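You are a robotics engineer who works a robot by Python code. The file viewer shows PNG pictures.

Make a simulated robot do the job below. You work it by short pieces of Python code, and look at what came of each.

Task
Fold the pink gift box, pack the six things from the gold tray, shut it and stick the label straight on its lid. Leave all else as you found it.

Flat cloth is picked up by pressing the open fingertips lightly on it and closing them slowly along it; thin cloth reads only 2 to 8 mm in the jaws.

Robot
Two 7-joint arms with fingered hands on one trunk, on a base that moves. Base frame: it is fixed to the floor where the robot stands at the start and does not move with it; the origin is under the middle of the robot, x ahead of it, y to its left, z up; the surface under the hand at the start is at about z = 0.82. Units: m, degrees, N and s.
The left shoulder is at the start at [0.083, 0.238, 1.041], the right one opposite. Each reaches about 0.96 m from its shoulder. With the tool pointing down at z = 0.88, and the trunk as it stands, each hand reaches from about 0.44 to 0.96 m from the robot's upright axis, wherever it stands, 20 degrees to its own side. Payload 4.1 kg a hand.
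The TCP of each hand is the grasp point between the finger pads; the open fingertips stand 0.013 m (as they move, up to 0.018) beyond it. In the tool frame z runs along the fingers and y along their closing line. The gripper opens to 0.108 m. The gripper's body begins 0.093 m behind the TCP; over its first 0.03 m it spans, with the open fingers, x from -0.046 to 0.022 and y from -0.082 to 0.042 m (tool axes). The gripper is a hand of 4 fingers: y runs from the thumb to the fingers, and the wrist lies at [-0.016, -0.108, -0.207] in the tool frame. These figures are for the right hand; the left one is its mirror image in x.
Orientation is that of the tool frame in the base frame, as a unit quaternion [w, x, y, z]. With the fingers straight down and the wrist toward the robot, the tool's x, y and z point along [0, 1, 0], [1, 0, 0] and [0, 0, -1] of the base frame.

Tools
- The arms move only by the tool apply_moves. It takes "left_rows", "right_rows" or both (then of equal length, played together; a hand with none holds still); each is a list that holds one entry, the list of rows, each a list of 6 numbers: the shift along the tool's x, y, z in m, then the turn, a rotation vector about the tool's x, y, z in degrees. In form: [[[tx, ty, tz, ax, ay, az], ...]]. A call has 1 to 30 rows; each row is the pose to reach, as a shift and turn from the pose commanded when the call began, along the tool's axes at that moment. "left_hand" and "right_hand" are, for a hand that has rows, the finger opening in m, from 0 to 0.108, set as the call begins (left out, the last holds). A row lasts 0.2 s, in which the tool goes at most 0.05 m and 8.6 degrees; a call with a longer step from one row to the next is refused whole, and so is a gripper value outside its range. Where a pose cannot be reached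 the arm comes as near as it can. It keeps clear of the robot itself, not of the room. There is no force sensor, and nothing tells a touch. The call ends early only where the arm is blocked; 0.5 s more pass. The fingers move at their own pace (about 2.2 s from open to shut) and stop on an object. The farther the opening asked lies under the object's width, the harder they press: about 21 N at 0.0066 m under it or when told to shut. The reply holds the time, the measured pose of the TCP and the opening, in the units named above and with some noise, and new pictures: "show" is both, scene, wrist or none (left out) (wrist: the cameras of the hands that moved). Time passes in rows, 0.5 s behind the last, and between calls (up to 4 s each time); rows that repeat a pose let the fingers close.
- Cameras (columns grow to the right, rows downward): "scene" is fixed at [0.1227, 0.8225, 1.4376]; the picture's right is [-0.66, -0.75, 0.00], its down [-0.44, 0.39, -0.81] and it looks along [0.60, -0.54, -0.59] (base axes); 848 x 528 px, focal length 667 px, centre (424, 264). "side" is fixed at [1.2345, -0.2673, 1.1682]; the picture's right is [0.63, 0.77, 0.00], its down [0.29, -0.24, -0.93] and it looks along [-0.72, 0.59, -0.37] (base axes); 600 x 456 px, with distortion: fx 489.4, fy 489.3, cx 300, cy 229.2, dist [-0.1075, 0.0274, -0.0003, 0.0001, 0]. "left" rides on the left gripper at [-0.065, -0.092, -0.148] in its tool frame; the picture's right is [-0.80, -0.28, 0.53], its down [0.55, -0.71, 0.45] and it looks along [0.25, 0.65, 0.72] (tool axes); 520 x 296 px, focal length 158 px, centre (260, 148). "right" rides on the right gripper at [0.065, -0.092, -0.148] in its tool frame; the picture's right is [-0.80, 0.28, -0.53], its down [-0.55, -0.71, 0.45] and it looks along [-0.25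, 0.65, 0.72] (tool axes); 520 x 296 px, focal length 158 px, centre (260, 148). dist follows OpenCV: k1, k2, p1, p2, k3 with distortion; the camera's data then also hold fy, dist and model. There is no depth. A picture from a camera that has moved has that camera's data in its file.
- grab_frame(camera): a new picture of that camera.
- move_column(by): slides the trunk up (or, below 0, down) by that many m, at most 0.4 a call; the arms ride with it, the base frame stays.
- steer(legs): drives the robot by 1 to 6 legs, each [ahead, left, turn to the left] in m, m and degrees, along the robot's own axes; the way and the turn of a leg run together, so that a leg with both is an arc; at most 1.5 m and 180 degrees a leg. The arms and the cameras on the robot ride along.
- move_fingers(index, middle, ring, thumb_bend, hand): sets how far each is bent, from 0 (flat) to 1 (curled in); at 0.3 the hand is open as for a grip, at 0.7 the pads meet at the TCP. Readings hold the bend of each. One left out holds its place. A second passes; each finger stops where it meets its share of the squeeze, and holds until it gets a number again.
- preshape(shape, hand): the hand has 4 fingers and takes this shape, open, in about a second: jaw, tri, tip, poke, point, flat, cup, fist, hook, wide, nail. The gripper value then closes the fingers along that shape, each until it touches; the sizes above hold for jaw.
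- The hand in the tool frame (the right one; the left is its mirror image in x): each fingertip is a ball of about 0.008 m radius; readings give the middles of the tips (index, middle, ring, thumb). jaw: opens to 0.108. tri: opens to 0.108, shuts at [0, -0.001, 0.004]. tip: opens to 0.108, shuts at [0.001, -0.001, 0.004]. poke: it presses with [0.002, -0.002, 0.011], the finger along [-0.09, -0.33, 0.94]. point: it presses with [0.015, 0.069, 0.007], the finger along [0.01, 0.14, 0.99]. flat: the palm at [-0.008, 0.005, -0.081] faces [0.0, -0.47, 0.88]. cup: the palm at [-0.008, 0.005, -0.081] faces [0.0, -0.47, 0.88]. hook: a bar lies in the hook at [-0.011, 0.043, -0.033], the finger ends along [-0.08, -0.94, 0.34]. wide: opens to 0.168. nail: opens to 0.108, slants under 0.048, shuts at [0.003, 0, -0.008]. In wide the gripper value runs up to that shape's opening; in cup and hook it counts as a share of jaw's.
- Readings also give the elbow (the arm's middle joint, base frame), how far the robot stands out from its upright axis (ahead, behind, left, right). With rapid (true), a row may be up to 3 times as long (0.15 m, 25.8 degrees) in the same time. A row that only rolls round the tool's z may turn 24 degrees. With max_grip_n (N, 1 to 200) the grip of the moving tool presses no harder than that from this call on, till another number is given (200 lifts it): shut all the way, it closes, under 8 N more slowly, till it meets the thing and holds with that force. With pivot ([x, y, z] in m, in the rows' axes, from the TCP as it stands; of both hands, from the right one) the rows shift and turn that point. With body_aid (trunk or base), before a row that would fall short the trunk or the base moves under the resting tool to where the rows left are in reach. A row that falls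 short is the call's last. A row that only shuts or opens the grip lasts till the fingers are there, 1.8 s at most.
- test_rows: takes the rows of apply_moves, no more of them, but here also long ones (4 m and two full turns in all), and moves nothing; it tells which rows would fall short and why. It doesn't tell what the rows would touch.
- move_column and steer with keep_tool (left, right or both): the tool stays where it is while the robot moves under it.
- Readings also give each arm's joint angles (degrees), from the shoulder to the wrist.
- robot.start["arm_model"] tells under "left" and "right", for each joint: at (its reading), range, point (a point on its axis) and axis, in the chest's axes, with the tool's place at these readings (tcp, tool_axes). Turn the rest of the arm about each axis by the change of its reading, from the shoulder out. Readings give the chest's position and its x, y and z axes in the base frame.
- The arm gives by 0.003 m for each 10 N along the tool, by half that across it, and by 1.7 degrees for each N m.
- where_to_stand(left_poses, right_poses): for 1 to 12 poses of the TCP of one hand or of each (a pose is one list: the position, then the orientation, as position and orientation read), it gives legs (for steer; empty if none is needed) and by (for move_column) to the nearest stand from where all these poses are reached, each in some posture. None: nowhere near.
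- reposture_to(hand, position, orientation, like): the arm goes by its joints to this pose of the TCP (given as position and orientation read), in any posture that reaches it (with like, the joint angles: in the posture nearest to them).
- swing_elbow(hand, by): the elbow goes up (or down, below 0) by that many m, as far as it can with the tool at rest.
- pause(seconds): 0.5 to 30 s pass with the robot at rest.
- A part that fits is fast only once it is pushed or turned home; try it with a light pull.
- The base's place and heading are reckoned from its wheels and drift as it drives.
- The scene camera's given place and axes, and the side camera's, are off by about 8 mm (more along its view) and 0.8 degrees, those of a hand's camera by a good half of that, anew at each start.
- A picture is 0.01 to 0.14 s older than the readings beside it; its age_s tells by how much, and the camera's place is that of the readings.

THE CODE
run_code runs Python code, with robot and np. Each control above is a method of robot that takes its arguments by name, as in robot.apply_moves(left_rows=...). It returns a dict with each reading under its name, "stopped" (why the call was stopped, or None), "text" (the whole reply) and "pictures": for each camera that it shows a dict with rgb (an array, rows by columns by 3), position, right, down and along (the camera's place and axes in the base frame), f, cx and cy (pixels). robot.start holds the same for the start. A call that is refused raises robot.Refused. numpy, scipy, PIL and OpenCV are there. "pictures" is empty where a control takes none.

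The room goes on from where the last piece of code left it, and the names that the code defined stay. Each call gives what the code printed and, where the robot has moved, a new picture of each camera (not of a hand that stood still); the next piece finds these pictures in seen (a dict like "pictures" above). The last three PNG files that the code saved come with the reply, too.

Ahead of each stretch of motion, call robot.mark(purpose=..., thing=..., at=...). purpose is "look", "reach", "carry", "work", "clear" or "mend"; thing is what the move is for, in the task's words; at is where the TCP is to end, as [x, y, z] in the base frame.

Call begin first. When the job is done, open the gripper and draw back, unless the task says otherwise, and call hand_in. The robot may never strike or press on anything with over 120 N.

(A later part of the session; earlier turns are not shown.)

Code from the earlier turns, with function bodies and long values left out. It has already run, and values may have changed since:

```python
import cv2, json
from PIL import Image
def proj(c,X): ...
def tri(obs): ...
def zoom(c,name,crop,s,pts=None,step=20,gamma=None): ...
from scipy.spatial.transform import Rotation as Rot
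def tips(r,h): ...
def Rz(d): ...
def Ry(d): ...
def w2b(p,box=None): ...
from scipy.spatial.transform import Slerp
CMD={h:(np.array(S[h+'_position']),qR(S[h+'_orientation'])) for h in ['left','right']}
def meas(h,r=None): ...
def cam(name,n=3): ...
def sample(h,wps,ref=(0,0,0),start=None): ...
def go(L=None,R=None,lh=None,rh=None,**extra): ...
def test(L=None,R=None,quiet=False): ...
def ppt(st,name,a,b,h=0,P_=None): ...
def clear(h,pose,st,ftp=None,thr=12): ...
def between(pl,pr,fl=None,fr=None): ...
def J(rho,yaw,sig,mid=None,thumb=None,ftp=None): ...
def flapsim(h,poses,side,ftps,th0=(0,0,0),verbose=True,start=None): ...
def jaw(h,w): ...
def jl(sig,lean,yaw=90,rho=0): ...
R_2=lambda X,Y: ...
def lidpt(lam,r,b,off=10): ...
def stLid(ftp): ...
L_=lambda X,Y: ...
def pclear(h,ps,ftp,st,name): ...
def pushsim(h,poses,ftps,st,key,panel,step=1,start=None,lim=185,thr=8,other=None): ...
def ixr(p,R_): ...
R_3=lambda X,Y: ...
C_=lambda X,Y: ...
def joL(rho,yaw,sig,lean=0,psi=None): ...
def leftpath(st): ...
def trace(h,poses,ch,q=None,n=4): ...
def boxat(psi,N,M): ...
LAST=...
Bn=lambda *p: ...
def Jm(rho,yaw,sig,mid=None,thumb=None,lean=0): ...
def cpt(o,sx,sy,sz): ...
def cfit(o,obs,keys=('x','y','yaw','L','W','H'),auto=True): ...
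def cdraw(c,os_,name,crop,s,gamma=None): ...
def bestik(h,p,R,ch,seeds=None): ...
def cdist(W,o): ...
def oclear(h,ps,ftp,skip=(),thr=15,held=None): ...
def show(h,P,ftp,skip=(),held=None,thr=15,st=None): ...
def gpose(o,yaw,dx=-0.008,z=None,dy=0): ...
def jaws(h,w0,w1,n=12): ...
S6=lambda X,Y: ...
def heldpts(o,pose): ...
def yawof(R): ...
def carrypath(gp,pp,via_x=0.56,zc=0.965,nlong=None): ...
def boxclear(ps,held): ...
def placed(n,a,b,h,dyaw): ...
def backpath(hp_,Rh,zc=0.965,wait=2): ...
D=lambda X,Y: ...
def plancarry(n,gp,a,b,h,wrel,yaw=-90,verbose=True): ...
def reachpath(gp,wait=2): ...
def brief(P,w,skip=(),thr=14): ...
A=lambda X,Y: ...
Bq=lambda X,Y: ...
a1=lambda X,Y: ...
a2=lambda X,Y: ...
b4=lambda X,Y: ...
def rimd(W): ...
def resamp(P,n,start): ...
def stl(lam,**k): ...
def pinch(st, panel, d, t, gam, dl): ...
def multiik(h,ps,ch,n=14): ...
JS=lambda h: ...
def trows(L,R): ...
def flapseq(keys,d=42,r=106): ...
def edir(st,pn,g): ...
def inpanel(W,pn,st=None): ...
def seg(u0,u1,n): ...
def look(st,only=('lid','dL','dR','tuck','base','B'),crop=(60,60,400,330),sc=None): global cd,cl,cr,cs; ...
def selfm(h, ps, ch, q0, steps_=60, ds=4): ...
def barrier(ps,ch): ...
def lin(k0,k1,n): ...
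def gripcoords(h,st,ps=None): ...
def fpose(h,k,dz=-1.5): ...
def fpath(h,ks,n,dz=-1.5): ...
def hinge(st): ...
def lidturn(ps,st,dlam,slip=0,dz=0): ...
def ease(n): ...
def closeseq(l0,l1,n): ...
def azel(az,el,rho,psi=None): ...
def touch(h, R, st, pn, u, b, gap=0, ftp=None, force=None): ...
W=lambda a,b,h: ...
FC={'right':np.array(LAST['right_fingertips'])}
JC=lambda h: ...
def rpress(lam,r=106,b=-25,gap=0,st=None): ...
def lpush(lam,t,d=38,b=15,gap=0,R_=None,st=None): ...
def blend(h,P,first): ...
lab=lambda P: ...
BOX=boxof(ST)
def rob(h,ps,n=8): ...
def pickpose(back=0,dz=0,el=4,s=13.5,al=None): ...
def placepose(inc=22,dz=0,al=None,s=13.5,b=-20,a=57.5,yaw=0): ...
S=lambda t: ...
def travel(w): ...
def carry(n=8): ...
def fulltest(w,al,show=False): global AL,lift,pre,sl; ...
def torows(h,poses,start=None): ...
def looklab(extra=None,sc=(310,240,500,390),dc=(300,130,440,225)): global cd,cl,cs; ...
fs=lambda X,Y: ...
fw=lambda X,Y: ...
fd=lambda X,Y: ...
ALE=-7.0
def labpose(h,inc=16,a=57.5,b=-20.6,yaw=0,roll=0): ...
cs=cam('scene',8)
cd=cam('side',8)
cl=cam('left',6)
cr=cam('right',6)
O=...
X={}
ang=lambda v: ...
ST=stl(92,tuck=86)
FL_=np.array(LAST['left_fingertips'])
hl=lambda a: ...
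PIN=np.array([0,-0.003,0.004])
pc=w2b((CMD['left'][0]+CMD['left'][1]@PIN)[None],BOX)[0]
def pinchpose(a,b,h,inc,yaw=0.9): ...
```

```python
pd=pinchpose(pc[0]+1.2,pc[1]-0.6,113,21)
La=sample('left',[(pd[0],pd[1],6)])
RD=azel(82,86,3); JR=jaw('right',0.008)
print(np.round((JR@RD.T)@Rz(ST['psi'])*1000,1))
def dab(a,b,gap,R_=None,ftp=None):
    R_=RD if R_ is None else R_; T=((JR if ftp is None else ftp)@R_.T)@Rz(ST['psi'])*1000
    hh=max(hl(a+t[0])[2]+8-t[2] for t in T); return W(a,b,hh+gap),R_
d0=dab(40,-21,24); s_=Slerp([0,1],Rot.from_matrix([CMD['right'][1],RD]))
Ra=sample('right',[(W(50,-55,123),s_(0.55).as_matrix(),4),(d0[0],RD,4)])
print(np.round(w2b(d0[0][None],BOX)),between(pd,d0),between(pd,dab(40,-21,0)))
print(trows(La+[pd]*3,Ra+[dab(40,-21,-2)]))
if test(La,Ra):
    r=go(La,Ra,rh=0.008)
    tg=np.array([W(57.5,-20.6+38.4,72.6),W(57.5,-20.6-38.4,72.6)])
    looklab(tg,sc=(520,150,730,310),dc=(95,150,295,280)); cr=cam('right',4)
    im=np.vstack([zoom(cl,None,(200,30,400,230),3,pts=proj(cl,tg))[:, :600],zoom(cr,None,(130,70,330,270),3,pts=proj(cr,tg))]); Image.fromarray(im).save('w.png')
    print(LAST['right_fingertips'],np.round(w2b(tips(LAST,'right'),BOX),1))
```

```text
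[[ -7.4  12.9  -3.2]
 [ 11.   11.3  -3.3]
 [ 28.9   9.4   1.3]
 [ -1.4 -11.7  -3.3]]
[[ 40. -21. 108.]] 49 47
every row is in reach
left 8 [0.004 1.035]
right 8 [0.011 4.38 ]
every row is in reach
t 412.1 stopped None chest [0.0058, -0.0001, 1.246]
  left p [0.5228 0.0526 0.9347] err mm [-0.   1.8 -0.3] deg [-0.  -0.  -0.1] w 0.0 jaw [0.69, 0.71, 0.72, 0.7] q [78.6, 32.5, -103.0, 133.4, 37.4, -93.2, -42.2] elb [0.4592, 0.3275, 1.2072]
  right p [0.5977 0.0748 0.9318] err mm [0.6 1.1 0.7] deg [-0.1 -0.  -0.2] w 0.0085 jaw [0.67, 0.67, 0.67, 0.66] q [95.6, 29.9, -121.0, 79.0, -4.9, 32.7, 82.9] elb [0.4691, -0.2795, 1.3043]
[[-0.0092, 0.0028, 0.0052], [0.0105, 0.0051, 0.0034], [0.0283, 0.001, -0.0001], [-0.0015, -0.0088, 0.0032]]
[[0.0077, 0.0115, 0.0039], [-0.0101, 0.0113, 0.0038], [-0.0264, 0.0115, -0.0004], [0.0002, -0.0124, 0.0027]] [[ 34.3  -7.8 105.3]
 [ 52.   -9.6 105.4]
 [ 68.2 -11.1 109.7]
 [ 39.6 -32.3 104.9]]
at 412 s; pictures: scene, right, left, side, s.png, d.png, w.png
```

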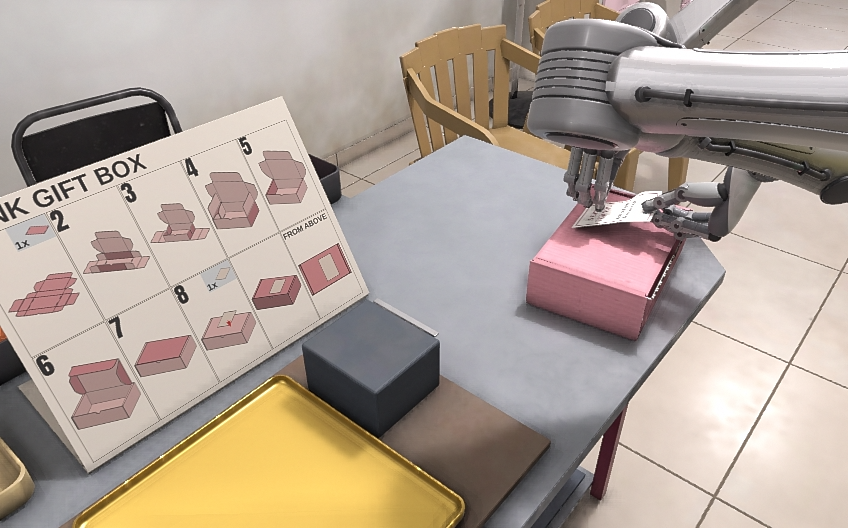

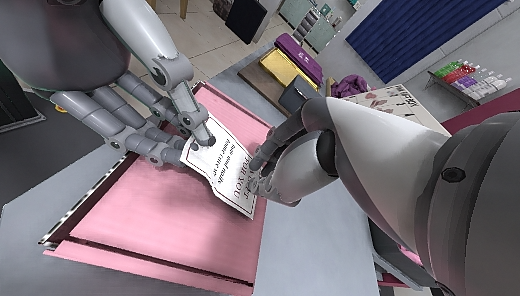

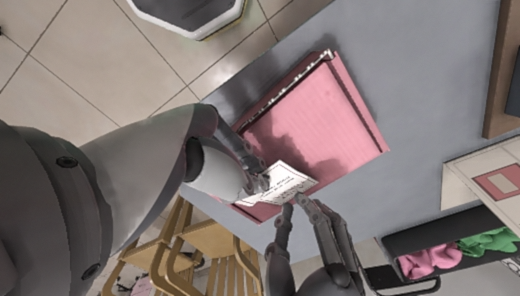

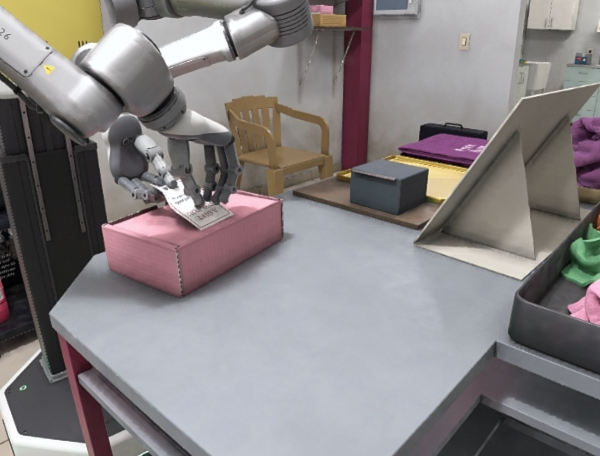

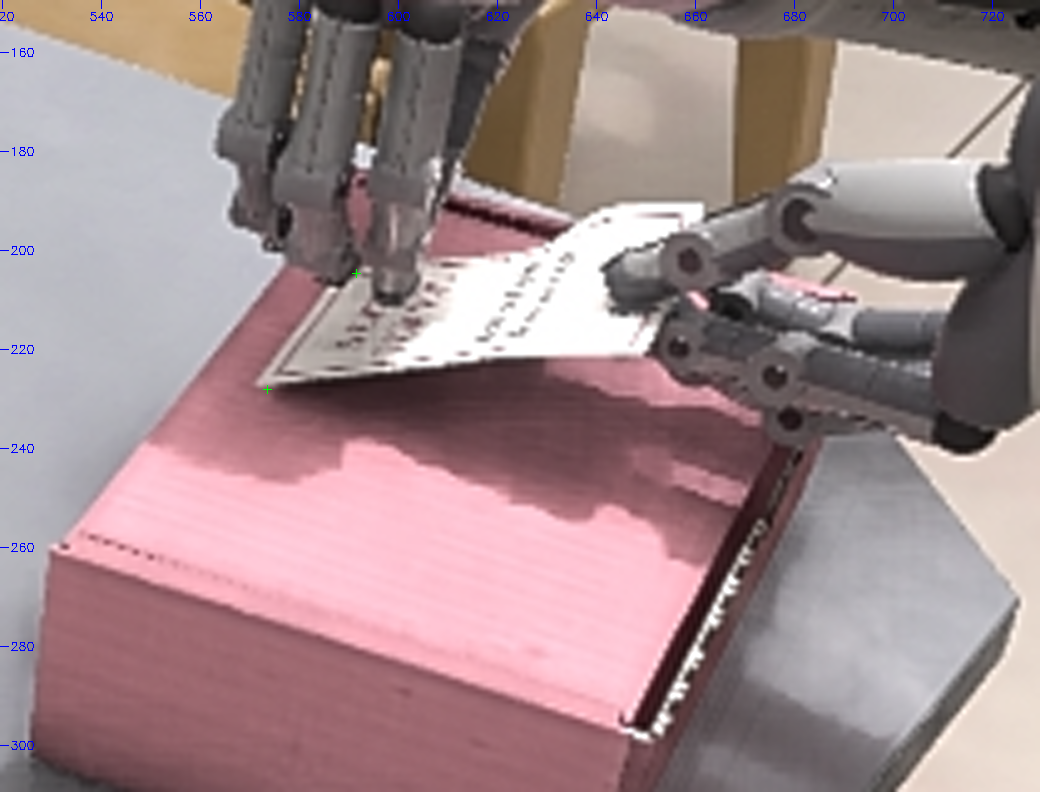

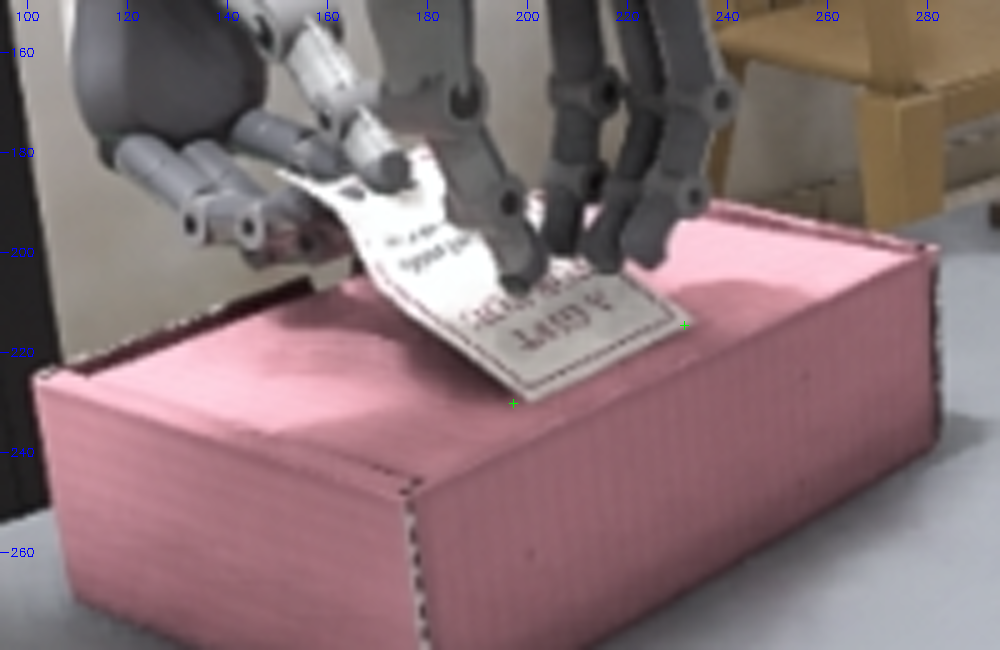

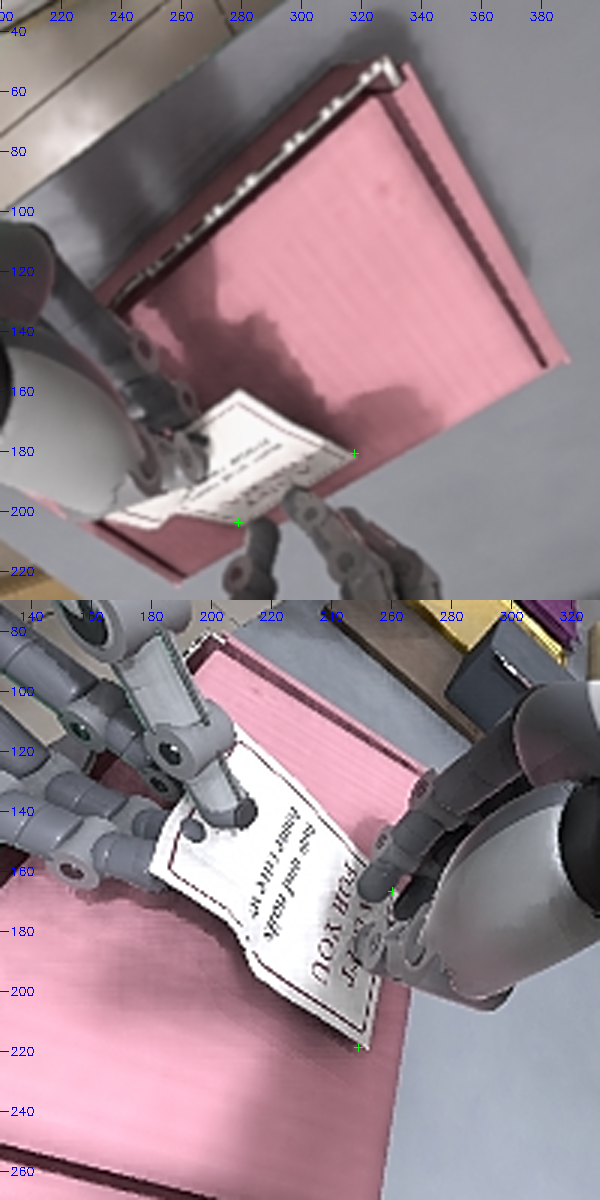

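```python
cs=cam('scene',6); cd=cam('side',8); cl=cam('left',4); cr=cam('right',4)
for k,o in {'farL':[(cs,571.3,227.5),(cd,233.5,214),(cl,318,181)],'farR':[(cd,200,230),(cr,252.3,219.5)]}.items():
    X[k],res=tri(o); print(k,np.round(w2b(X[k][None],BOX)[0],1),[r_.tolist() for r_ in res])
print(ang(X['farL']-X['farR'])-90-ST['psi'])
def topbox(c,h,res=0.25,ar=(-95,95),br=(-135,135)):
    A,B_=np.meshgrid(np.arange(ar[1],ar[0],-res),np.arange(br[1],br[0],-res),indexing='ij')
    Pp=BOX[:3]+(np.stack([A,B_,np.full_like(A,h)],-1)/1000)@Rz(ST['psi']).T; uv=proj(c,Pp).astype(np.float32)
    im=cv2.remap(c['rgb'],uv[...,0],uv[...,1],cv2.INTER_CUBIC)
    for a,b in ((57.5,17.8),(57.5,-59),(-57.5,17.8),(-57.5,-59),(81,123),(81,-123),(-81,123),(-81,-123)): cv2.drawMarker(im,(int((br[1]-b)/res),int((ar[1]-a)/res)),(0,200,0),0,13,1)
    return im
Image.fromarray(topbox(cd,73)).save('d.png'); Image.fromarray(topbox(cr,73)).save('w.png'); Image.fromarray(topbox(cs,73)).save('s.png')
```

```text
farL [60.2 18.5 73.1] [[0.4, 0.2], [-0.5, 0.5], [1.0, 0.5]]
farR [ 62.  -58.3  73.4] [[-0.3, 0.2], [0.3, -0.3]]
1.3138461734474873
at 412 s; pictures: d.png, w.png, s.png
```

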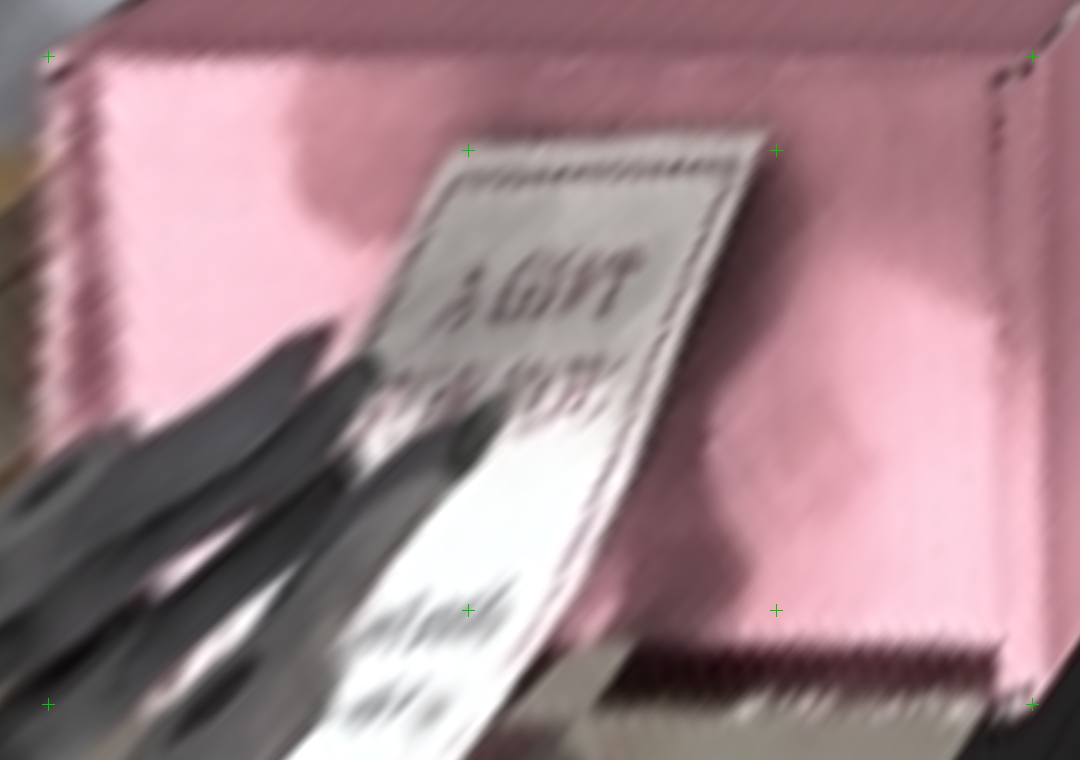

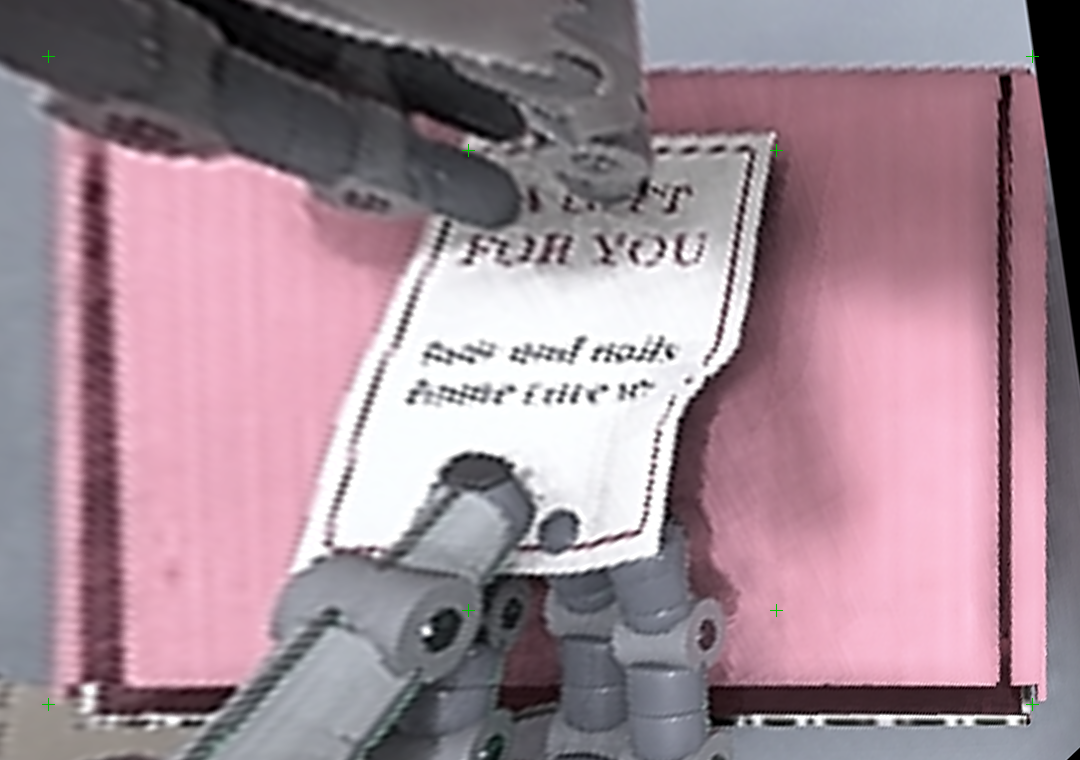

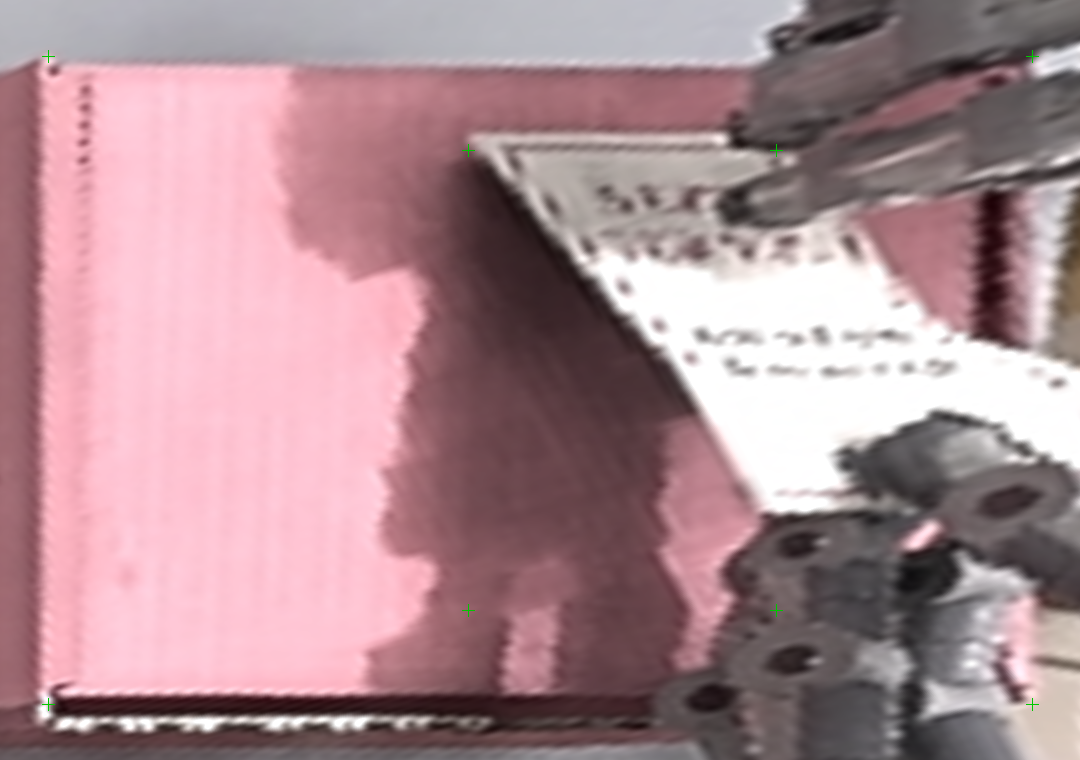

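```python
pd2=pinchpose(pc[0]-0.8,pc[1]-0.6,112.5,21,yaw=0.3)
La=sample('left',[(pd2[0],pd2[1],3)]); d1=dab(41,-21,-2.5)
Ra=sample('right',[(dab(41,-21,8)[0],RD,3),(d1[0],RD,4)])
if test(La,Ra):
    robot.mark(purpose='work',thing='label',at=[float(v) for v in d1[0]])
    r=go(La,Ra)
    cs=cam('scene',5); cd=cam('side',5); cr=cam('right',4); cl=cam('left',3)
    zoom(cd,'d.png',(95,150,295,280),5); Image.fromarray(topbox(cr,73)).save('w.png'); Image.fromarray(topbox(cs,73)).save('s.png')
    print(LAST['right_fingertips'],np.round(w2b(tips(LAST,'right'),BOX),1))
```

```text
left 7 [0.001 0.244]
right 7 [0.006 0.   ]
every row is in reach
t 413.9 stopped None chest [0.0041, -0.0003, 1.2469]
  left p [0.5197 0.0523 0.9347] err mm [-1.2  2.1  0.2] deg [-0.1 -0.1 -0.2] w 0.0 jaw [0.69, 0.71, 0.72, 0.7] q [78.5, 32.6, -103.3, 133.6, 37.0, -93.0, -42.4] elb [0.4581, 0.3277, 1.2046]
  right p [0.5984 0.0727 0.9079] err mm [ 0.3 -1.3  3.3] deg [-0.1  0.1 -0.1] w 0.0072 jaw [0.67, 0.67, 0.67, 0.67] q [93.1, 28.7, -121.0, 77.0, -5.0, 32.3, 81.5] elb [0.4733, -0.2815, 1.2883]
[[0.0079, 0.0113, 0.0045], [-0.0101, 0.0113, 0.0038], [-0.0264, 0.0115, -0.0004], [0.0011, -0.0107, 0.0038]] [[ 34.1 -10.1  80.8]
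 [ 52.  -11.8  81.5]
 [ 68.2 -13.3  85.7]
 [ 38.9 -32.6  80. ]]
at 414 s; pictures: scene, right, side, d.png, w.png, s.png
```

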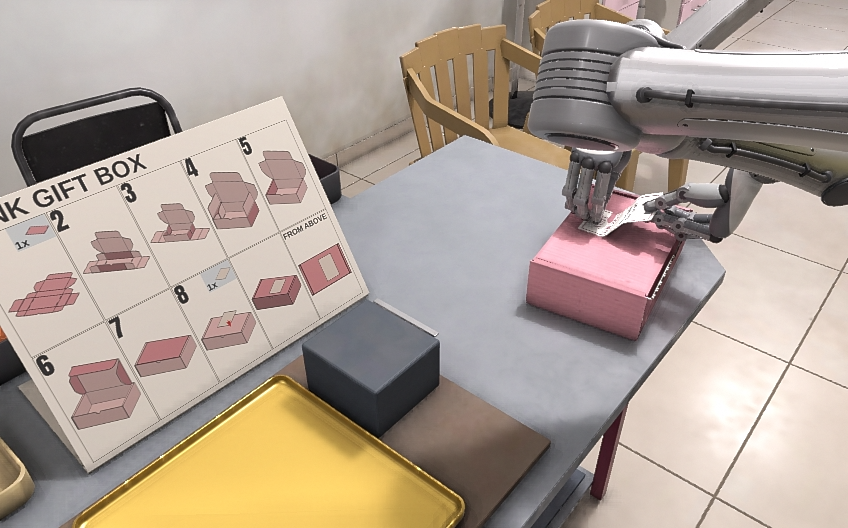

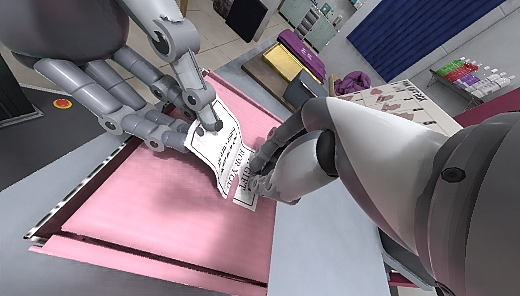

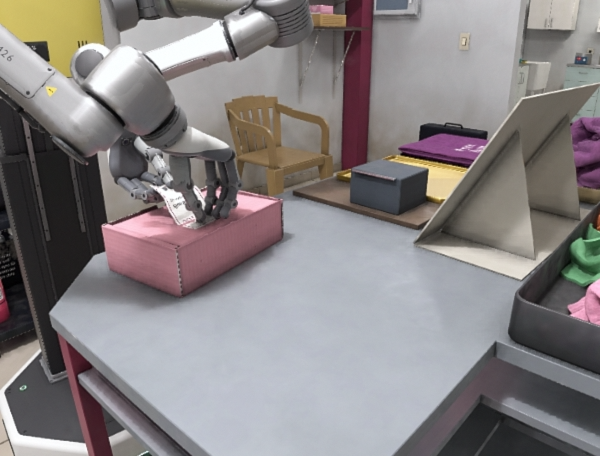

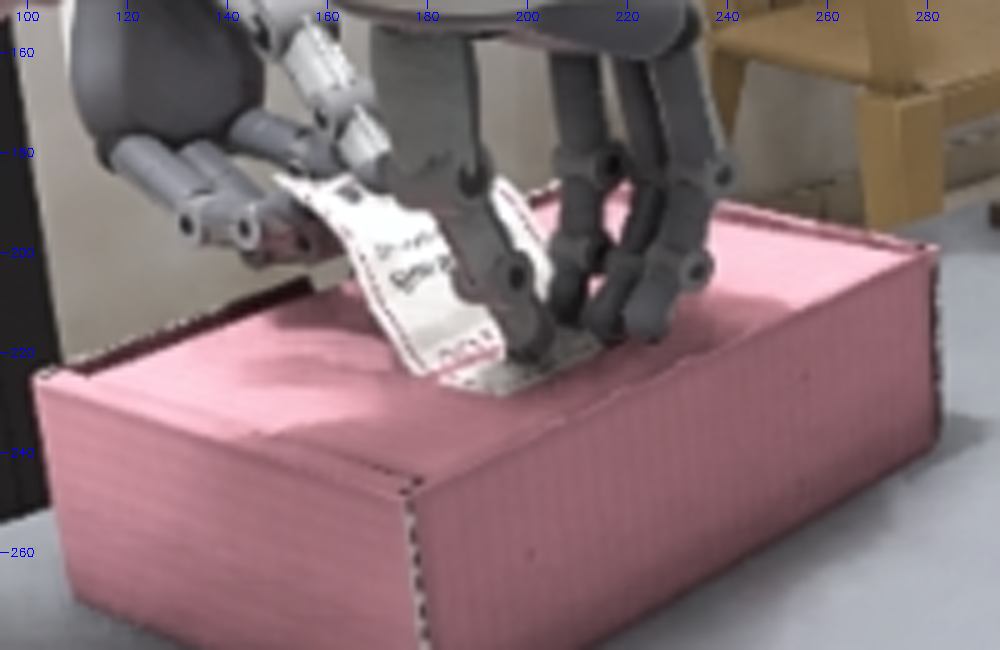

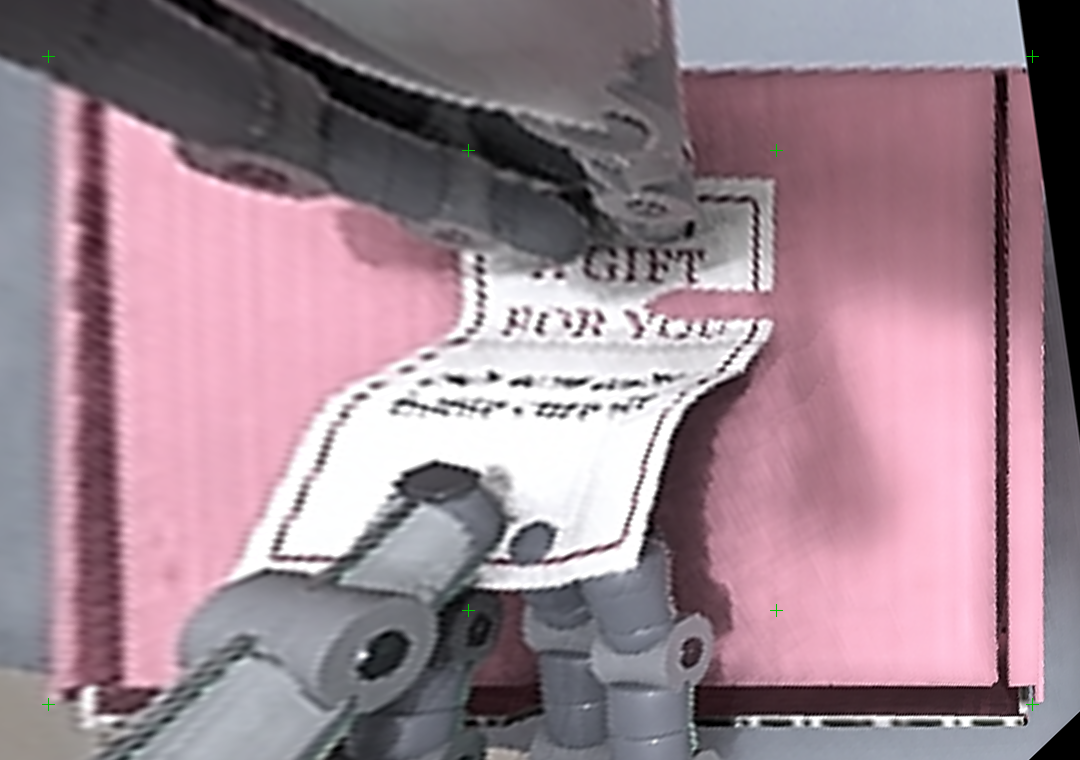

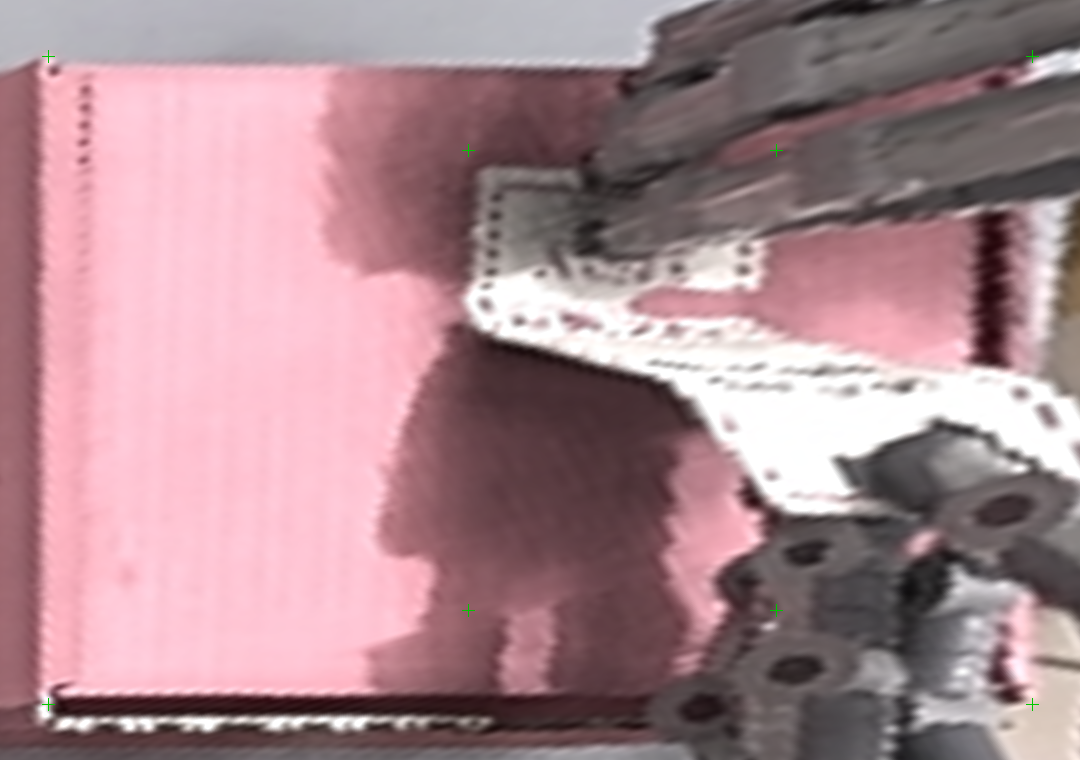

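```python
p0,R0=CMD['left']; Bm=Rz(ST['psi'])
hold=[(p0+[0,0,0.001*k],R0) for k in (1,2.5,4)]
La=hold+sample('left',[(p0+Bm@[-0.022,0,0.003],R0,3),(p0+Bm@[-0.052,0.003,-0.002],R0,4)],start=hold[-1])
for a in La: print(np.round(w2b(a[0][None],BOX)[0]),clear('left',a,ST,jaw('left',0.012),12),between(a,CMD['right']))
if test(La):
    robot.mark(purpose='clear',thing='label',at=[float(v) for v in La[-1][0]])
    r=go(La,None,lh=0.012)
    cs=cam('scene',5); cd=cam('side',5); cr=cam('right',4); cl=cam('left',3)
    zoom(cd,'d.png',(85,150,295,280),5); Image.fromarray(topbox(cr,72)).save('w.png'); Image.fromarray(topbox(cs,72)).save('s.png')
```

```text
[-40. -20. 112.] middle/F 4, ring/F 11 52
[-40. -20. 114.] middle/F 6 52
[-40. -20. 115.] middle/F 7 52
[-47. -20. 115.] middle/F 9 59
[-54. -20. 115.] middle/F 10 66
[-62. -20. 114.] middle/F 12 73
[-69. -20. 113.]  80
[-77. -19. 112.]  88
[-84. -18. 111.]  95
[-92. -17. 109.]  102
left 10 [0.008 0.   ]
every row is in reach
t 417.4 stopped None chest [0.0037, -0.0004, 1.2468]
  left p [0.4711 0.0385 0.9333] err mm [0.6 1.3 0.8] deg [-0.1 -0.1 -0.2] w 0.0121 jaw [0.65, 0.66, 0.66, 0.65] q [77.3, 27.6, -104.3, 138.1, 36.9, -100.1, -35.8] elb [0.4605, 0.3001, 1.1867]
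at 417 s; pictures: scene, left, side, d.png, w.png, s.png
```

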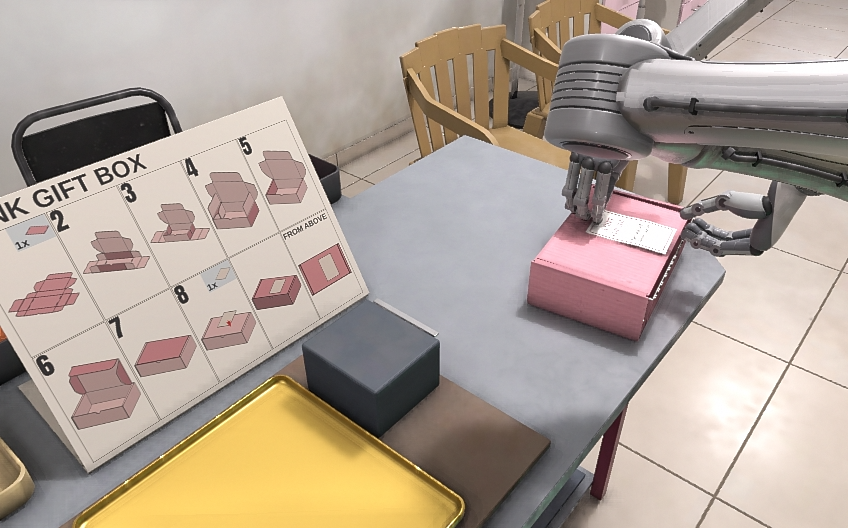

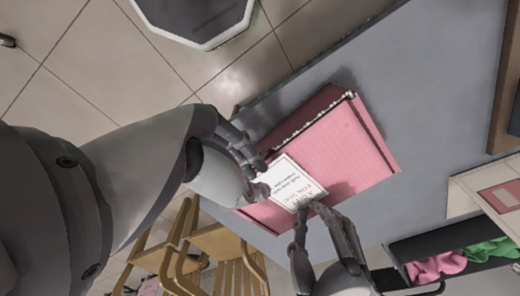

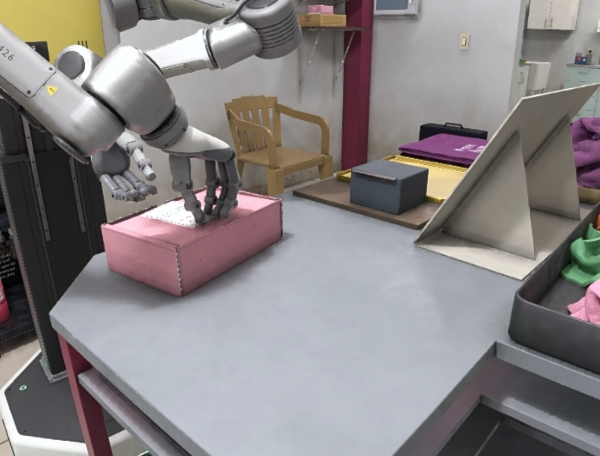

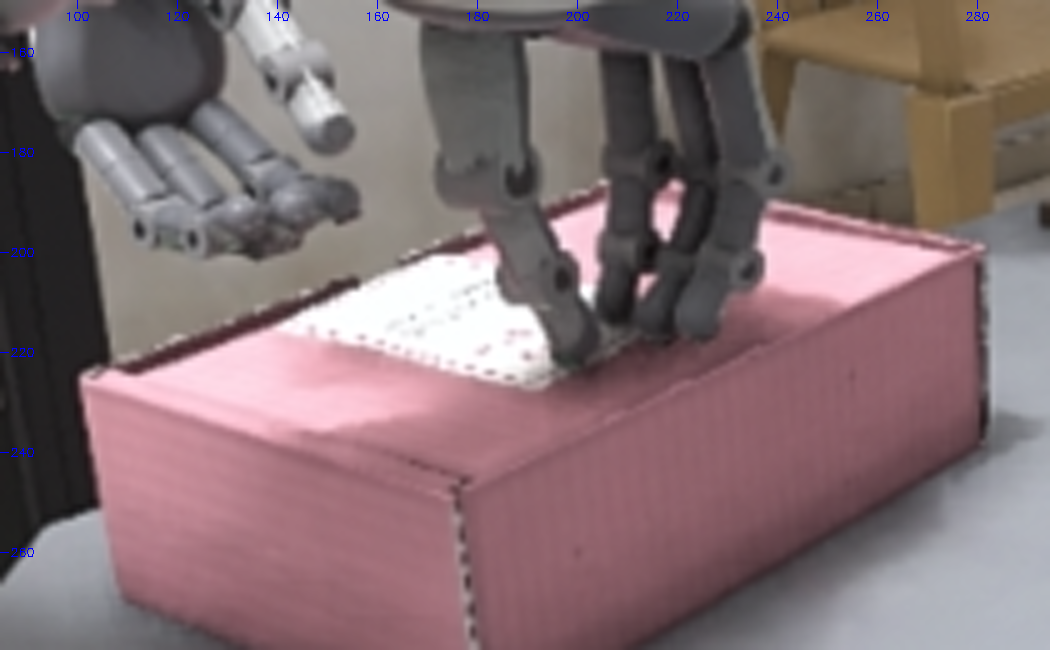

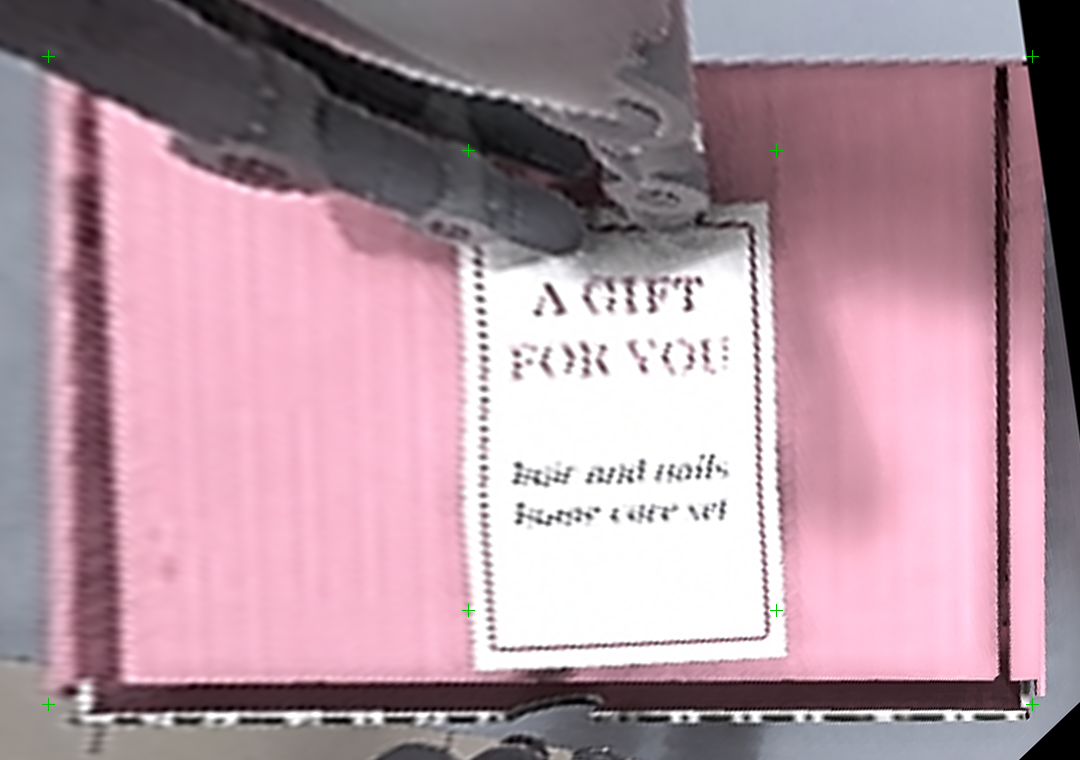

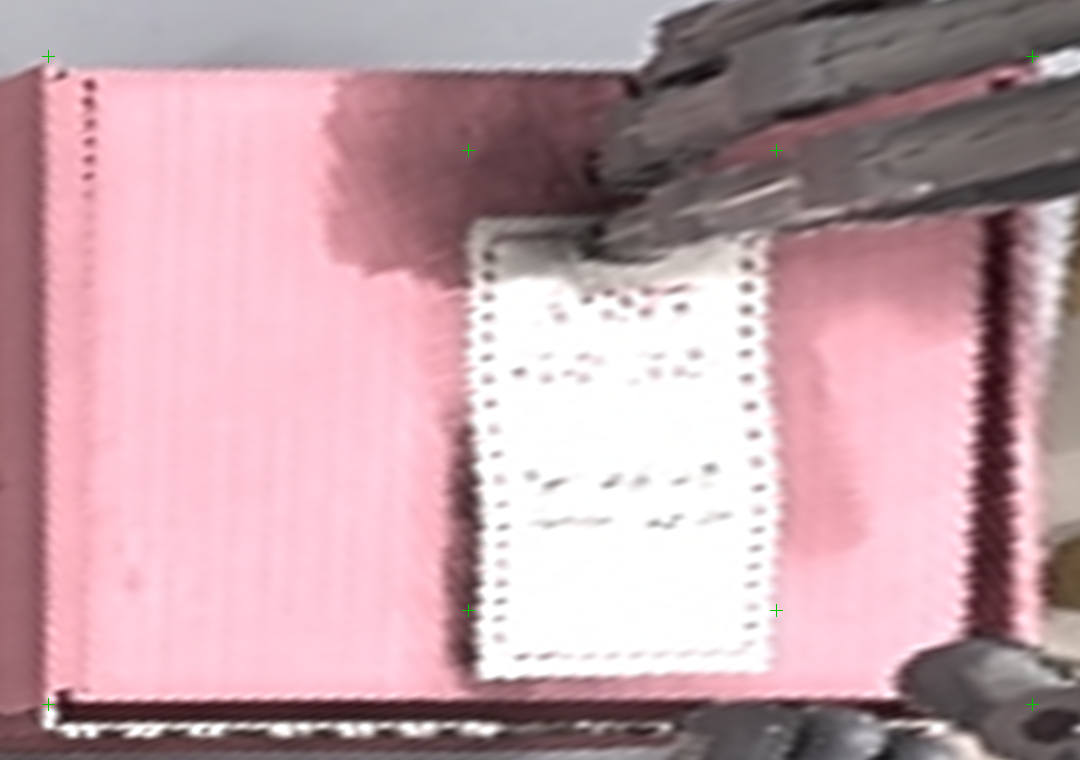

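```python
cs=cam('scene',8); cd=cam('side',8); cr=cam('right',6); cl=cam('left',6)
zoom(cs,'s.png',(570,190,700,275),9,step=10); zoom(cr,'w.png',(120,90,280,240),7,step=10); zoom(cl,'d.png',(235,130,345,230),9,step=10)
```

```text
at 417 s; pictures: s.png, w.png, d.png
```

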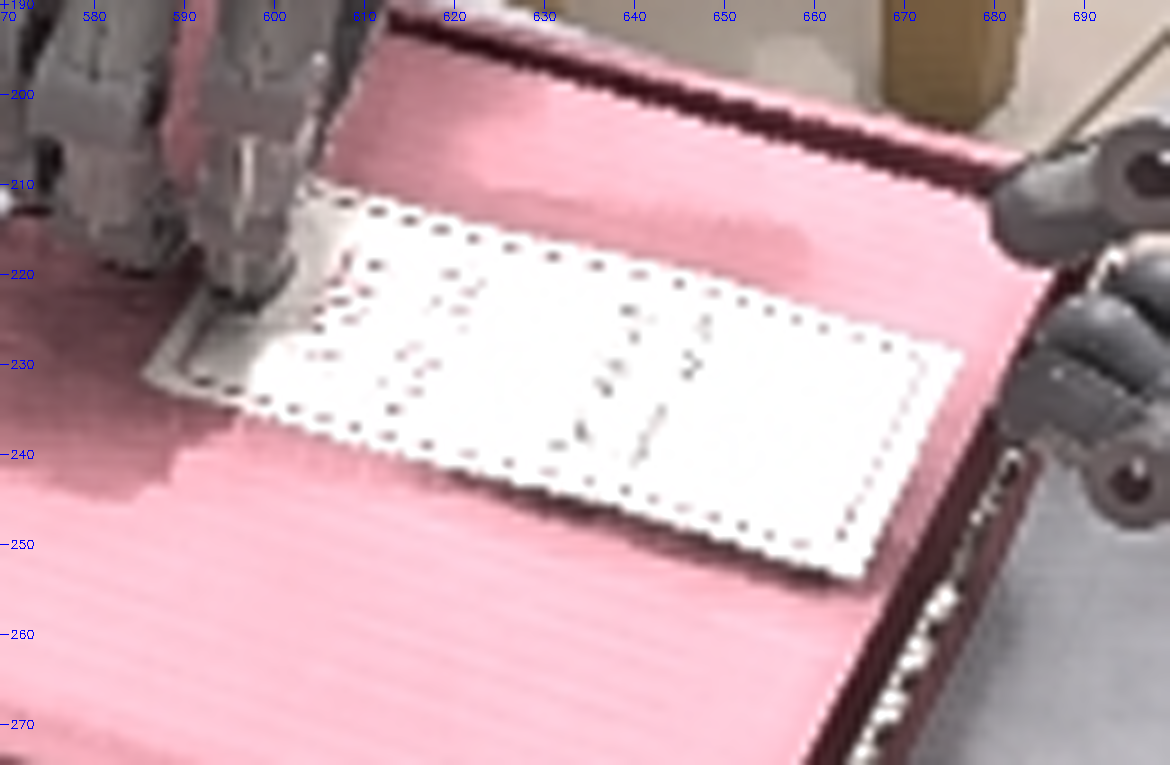

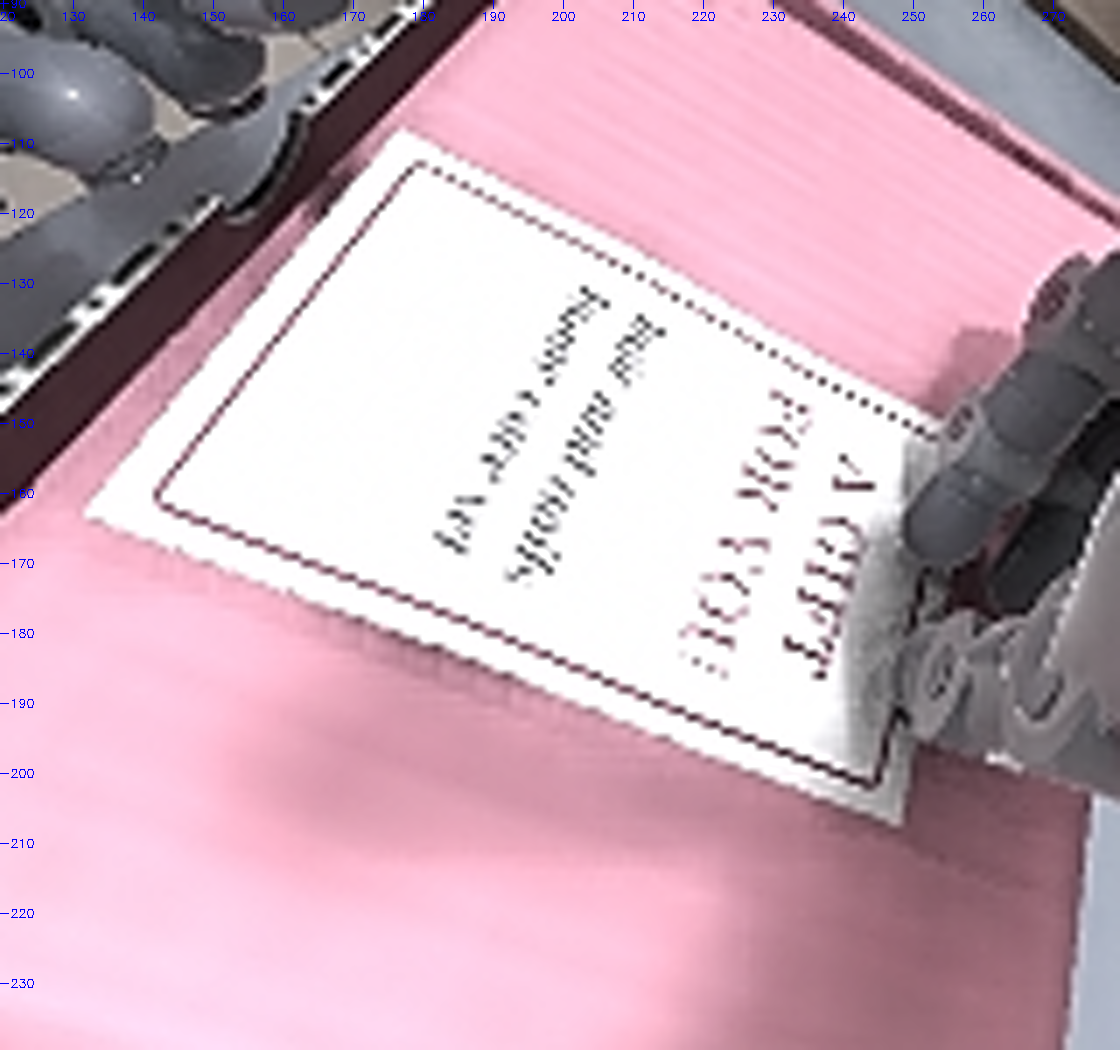

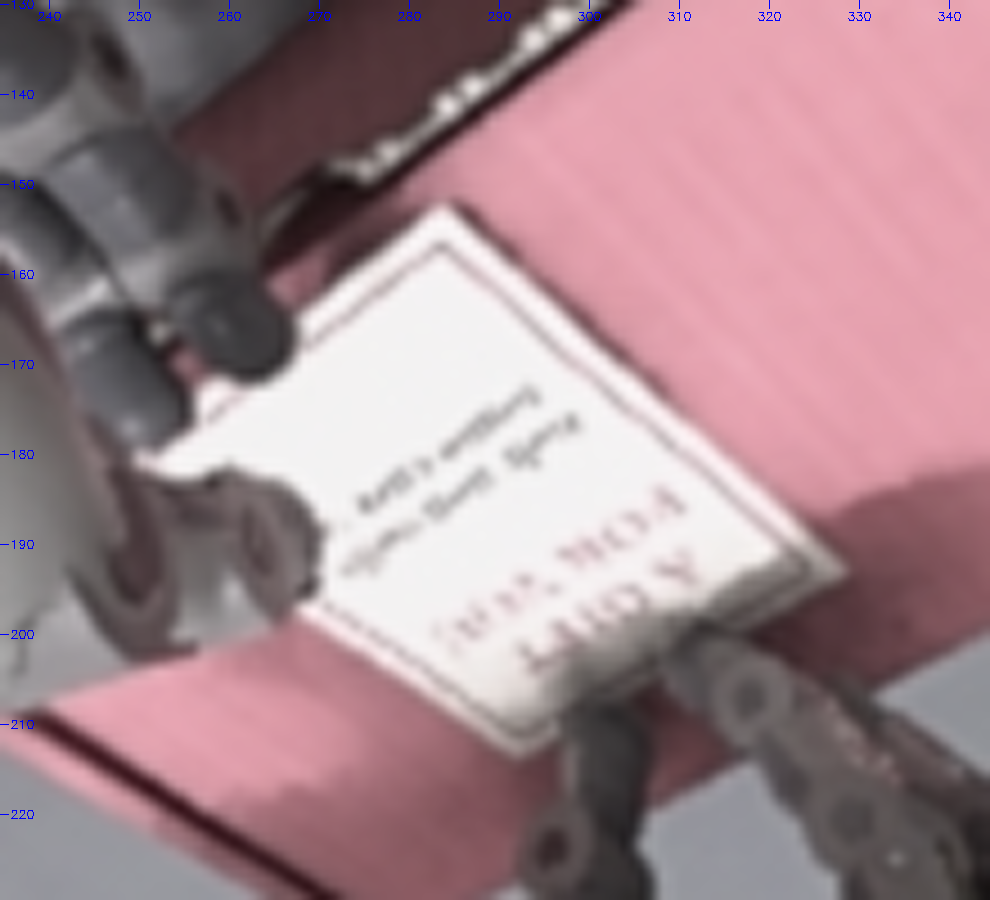

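```python
O={'farL':[(cs,585.3,231.3),(cl,329,193)],'farR':[(cr,248.3,207.7),(cl,292.3,214),(cd,192,227.5)],
   'nearL':[(cs,665.3,253.7),(cl,284,151.5),(cr,176.7,107.5)],'nearR':[(cs,676.5,228.7),(cr,131.3,163.2),(cl,249.5,181),(cd,139,215.3)]}
for k,o in O.items():
    X[k],res=tri(o); q=w2b(X[k][None],BOX)[0]; print(k,np.round(q,1),'lid',round(hl(q[0])[2],1),[r_.tolist() for r_ in res])
print('far',ang(X['farL']-X['farR'])-90-ST['psi'],'near',ang(X['nearL']-X['nearR'])-90-ST['psi'],'sides',ang(X['farL']-X['nearL'])-ST['psi'],ang(X['farR']-X['nearR'])-ST['psi'])
print(np.round(w2b(tips(LAST,'right'),BOX),1),np.round((meas('right')[0]-CMD['right'][0])*1000,1))
```

```text
farL [38.9 19.7 73.7] lid 71.9 [[0.1, 0.4], [0.1, 0.4]]
farR [ 43.6 -56.6  71.9] lid 72.1 [[-0.9, -0.5], [0.8, 0.8], [-0.5, 0.7]]
nearL [-74.6  16.5  71.8] lid 68.0 [[-0.6, 0.8], [0.6, 1.1], [-1.8, -0.7]]
nearR [-70.5 -58.7  69.4] lid 68.1 [[-1.4, 0.6], [0.4, -2.4], [-1.9, 0.9], [0.4, 0.4]]
far 3.537130625686217 near 3.1303212444925492 sides 1.5754430508913515 1.0573398761859174
[[ 33.1  -9.6  81.5]
 [ 51.8 -11.   81.8]
 [ 68.1 -12.6  86. ]
 [ 38.7 -35.9  80.8]] [-0.1 -0.6  3.6]
at 417 s; pictures: none, as the robot has not moved
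```

```python
p0,R0=CMD['right']; c=W(36,-22,79); Bm=Rz(ST['psi'])
def slide(da,dz,yaw,tilt):
    Q=Bm@Rz(yaw)@Ry(-tilt)@Bm.T; return c+Q@(p0-c)+Bm@[da/1000,0.0*da,dz/1000],Q@R0
Ra=[slide(0,1.2,0,2.5),slide(0.5,2.2,0,5)]+[slide(0.5+13*t,2.2+0.45*t,-2*t,5) for t in ease(5)]
print(np.round(w2b(Ra[-1][0]+np.array(LAST['right_fingertips'])@Ra[-1][1].T,BOX),1))
if test(None,Ra):
    robot.mark(purpose='mend',thing='label',at=[float(v) for v in Ra[-1][0]])
    r=go(None,Ra)
    cs=cam('scene',5); cd=cam('side',5); cr=cam('right',4); cl=cam('left',3)
    Image.fromarray(topbox(cl,71)).save('d.png'); Image.fromarray(topbox(cr,71)).save('w.png'); Image.fromarray(topbox(cs,72)).save('s.png')
    print(np.round(w2b(tips(LAST,'right'),BOX),1))
```

```text
[[ 47.4  -9.   80.4]
 [ 66.  -11.   82.3]
 [ 81.7 -13.   88. ]
 [ 52.1 -35.4  80.1]]
right 7 [0.003 2.5  ]
every row is in reach
t 419.4 stopped None chest [0.0041, -0.0005, 1.2468]
  right p [0.6104 0.0788 0.9102] err mm [-0.4  0.9  2.5] deg [ 0.  -0.1  0.3] w 0.0076 jaw [0.67, 0.67, 0.67, 0.67] q [92.4, 29.7, -119.4, 79.0, -6.4, 26.3, 80.0] elb [0.4746, -0.286, 1.2861]
[[ 47.2  -8.1  82.9]
 [ 65.8 -10.   84.8]
 [ 81.5 -11.9  90.5]
 [ 53.2 -32.3  83.1]]
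at 419 s; pictures: scene, right, side, d.png, w.png, s.png
```

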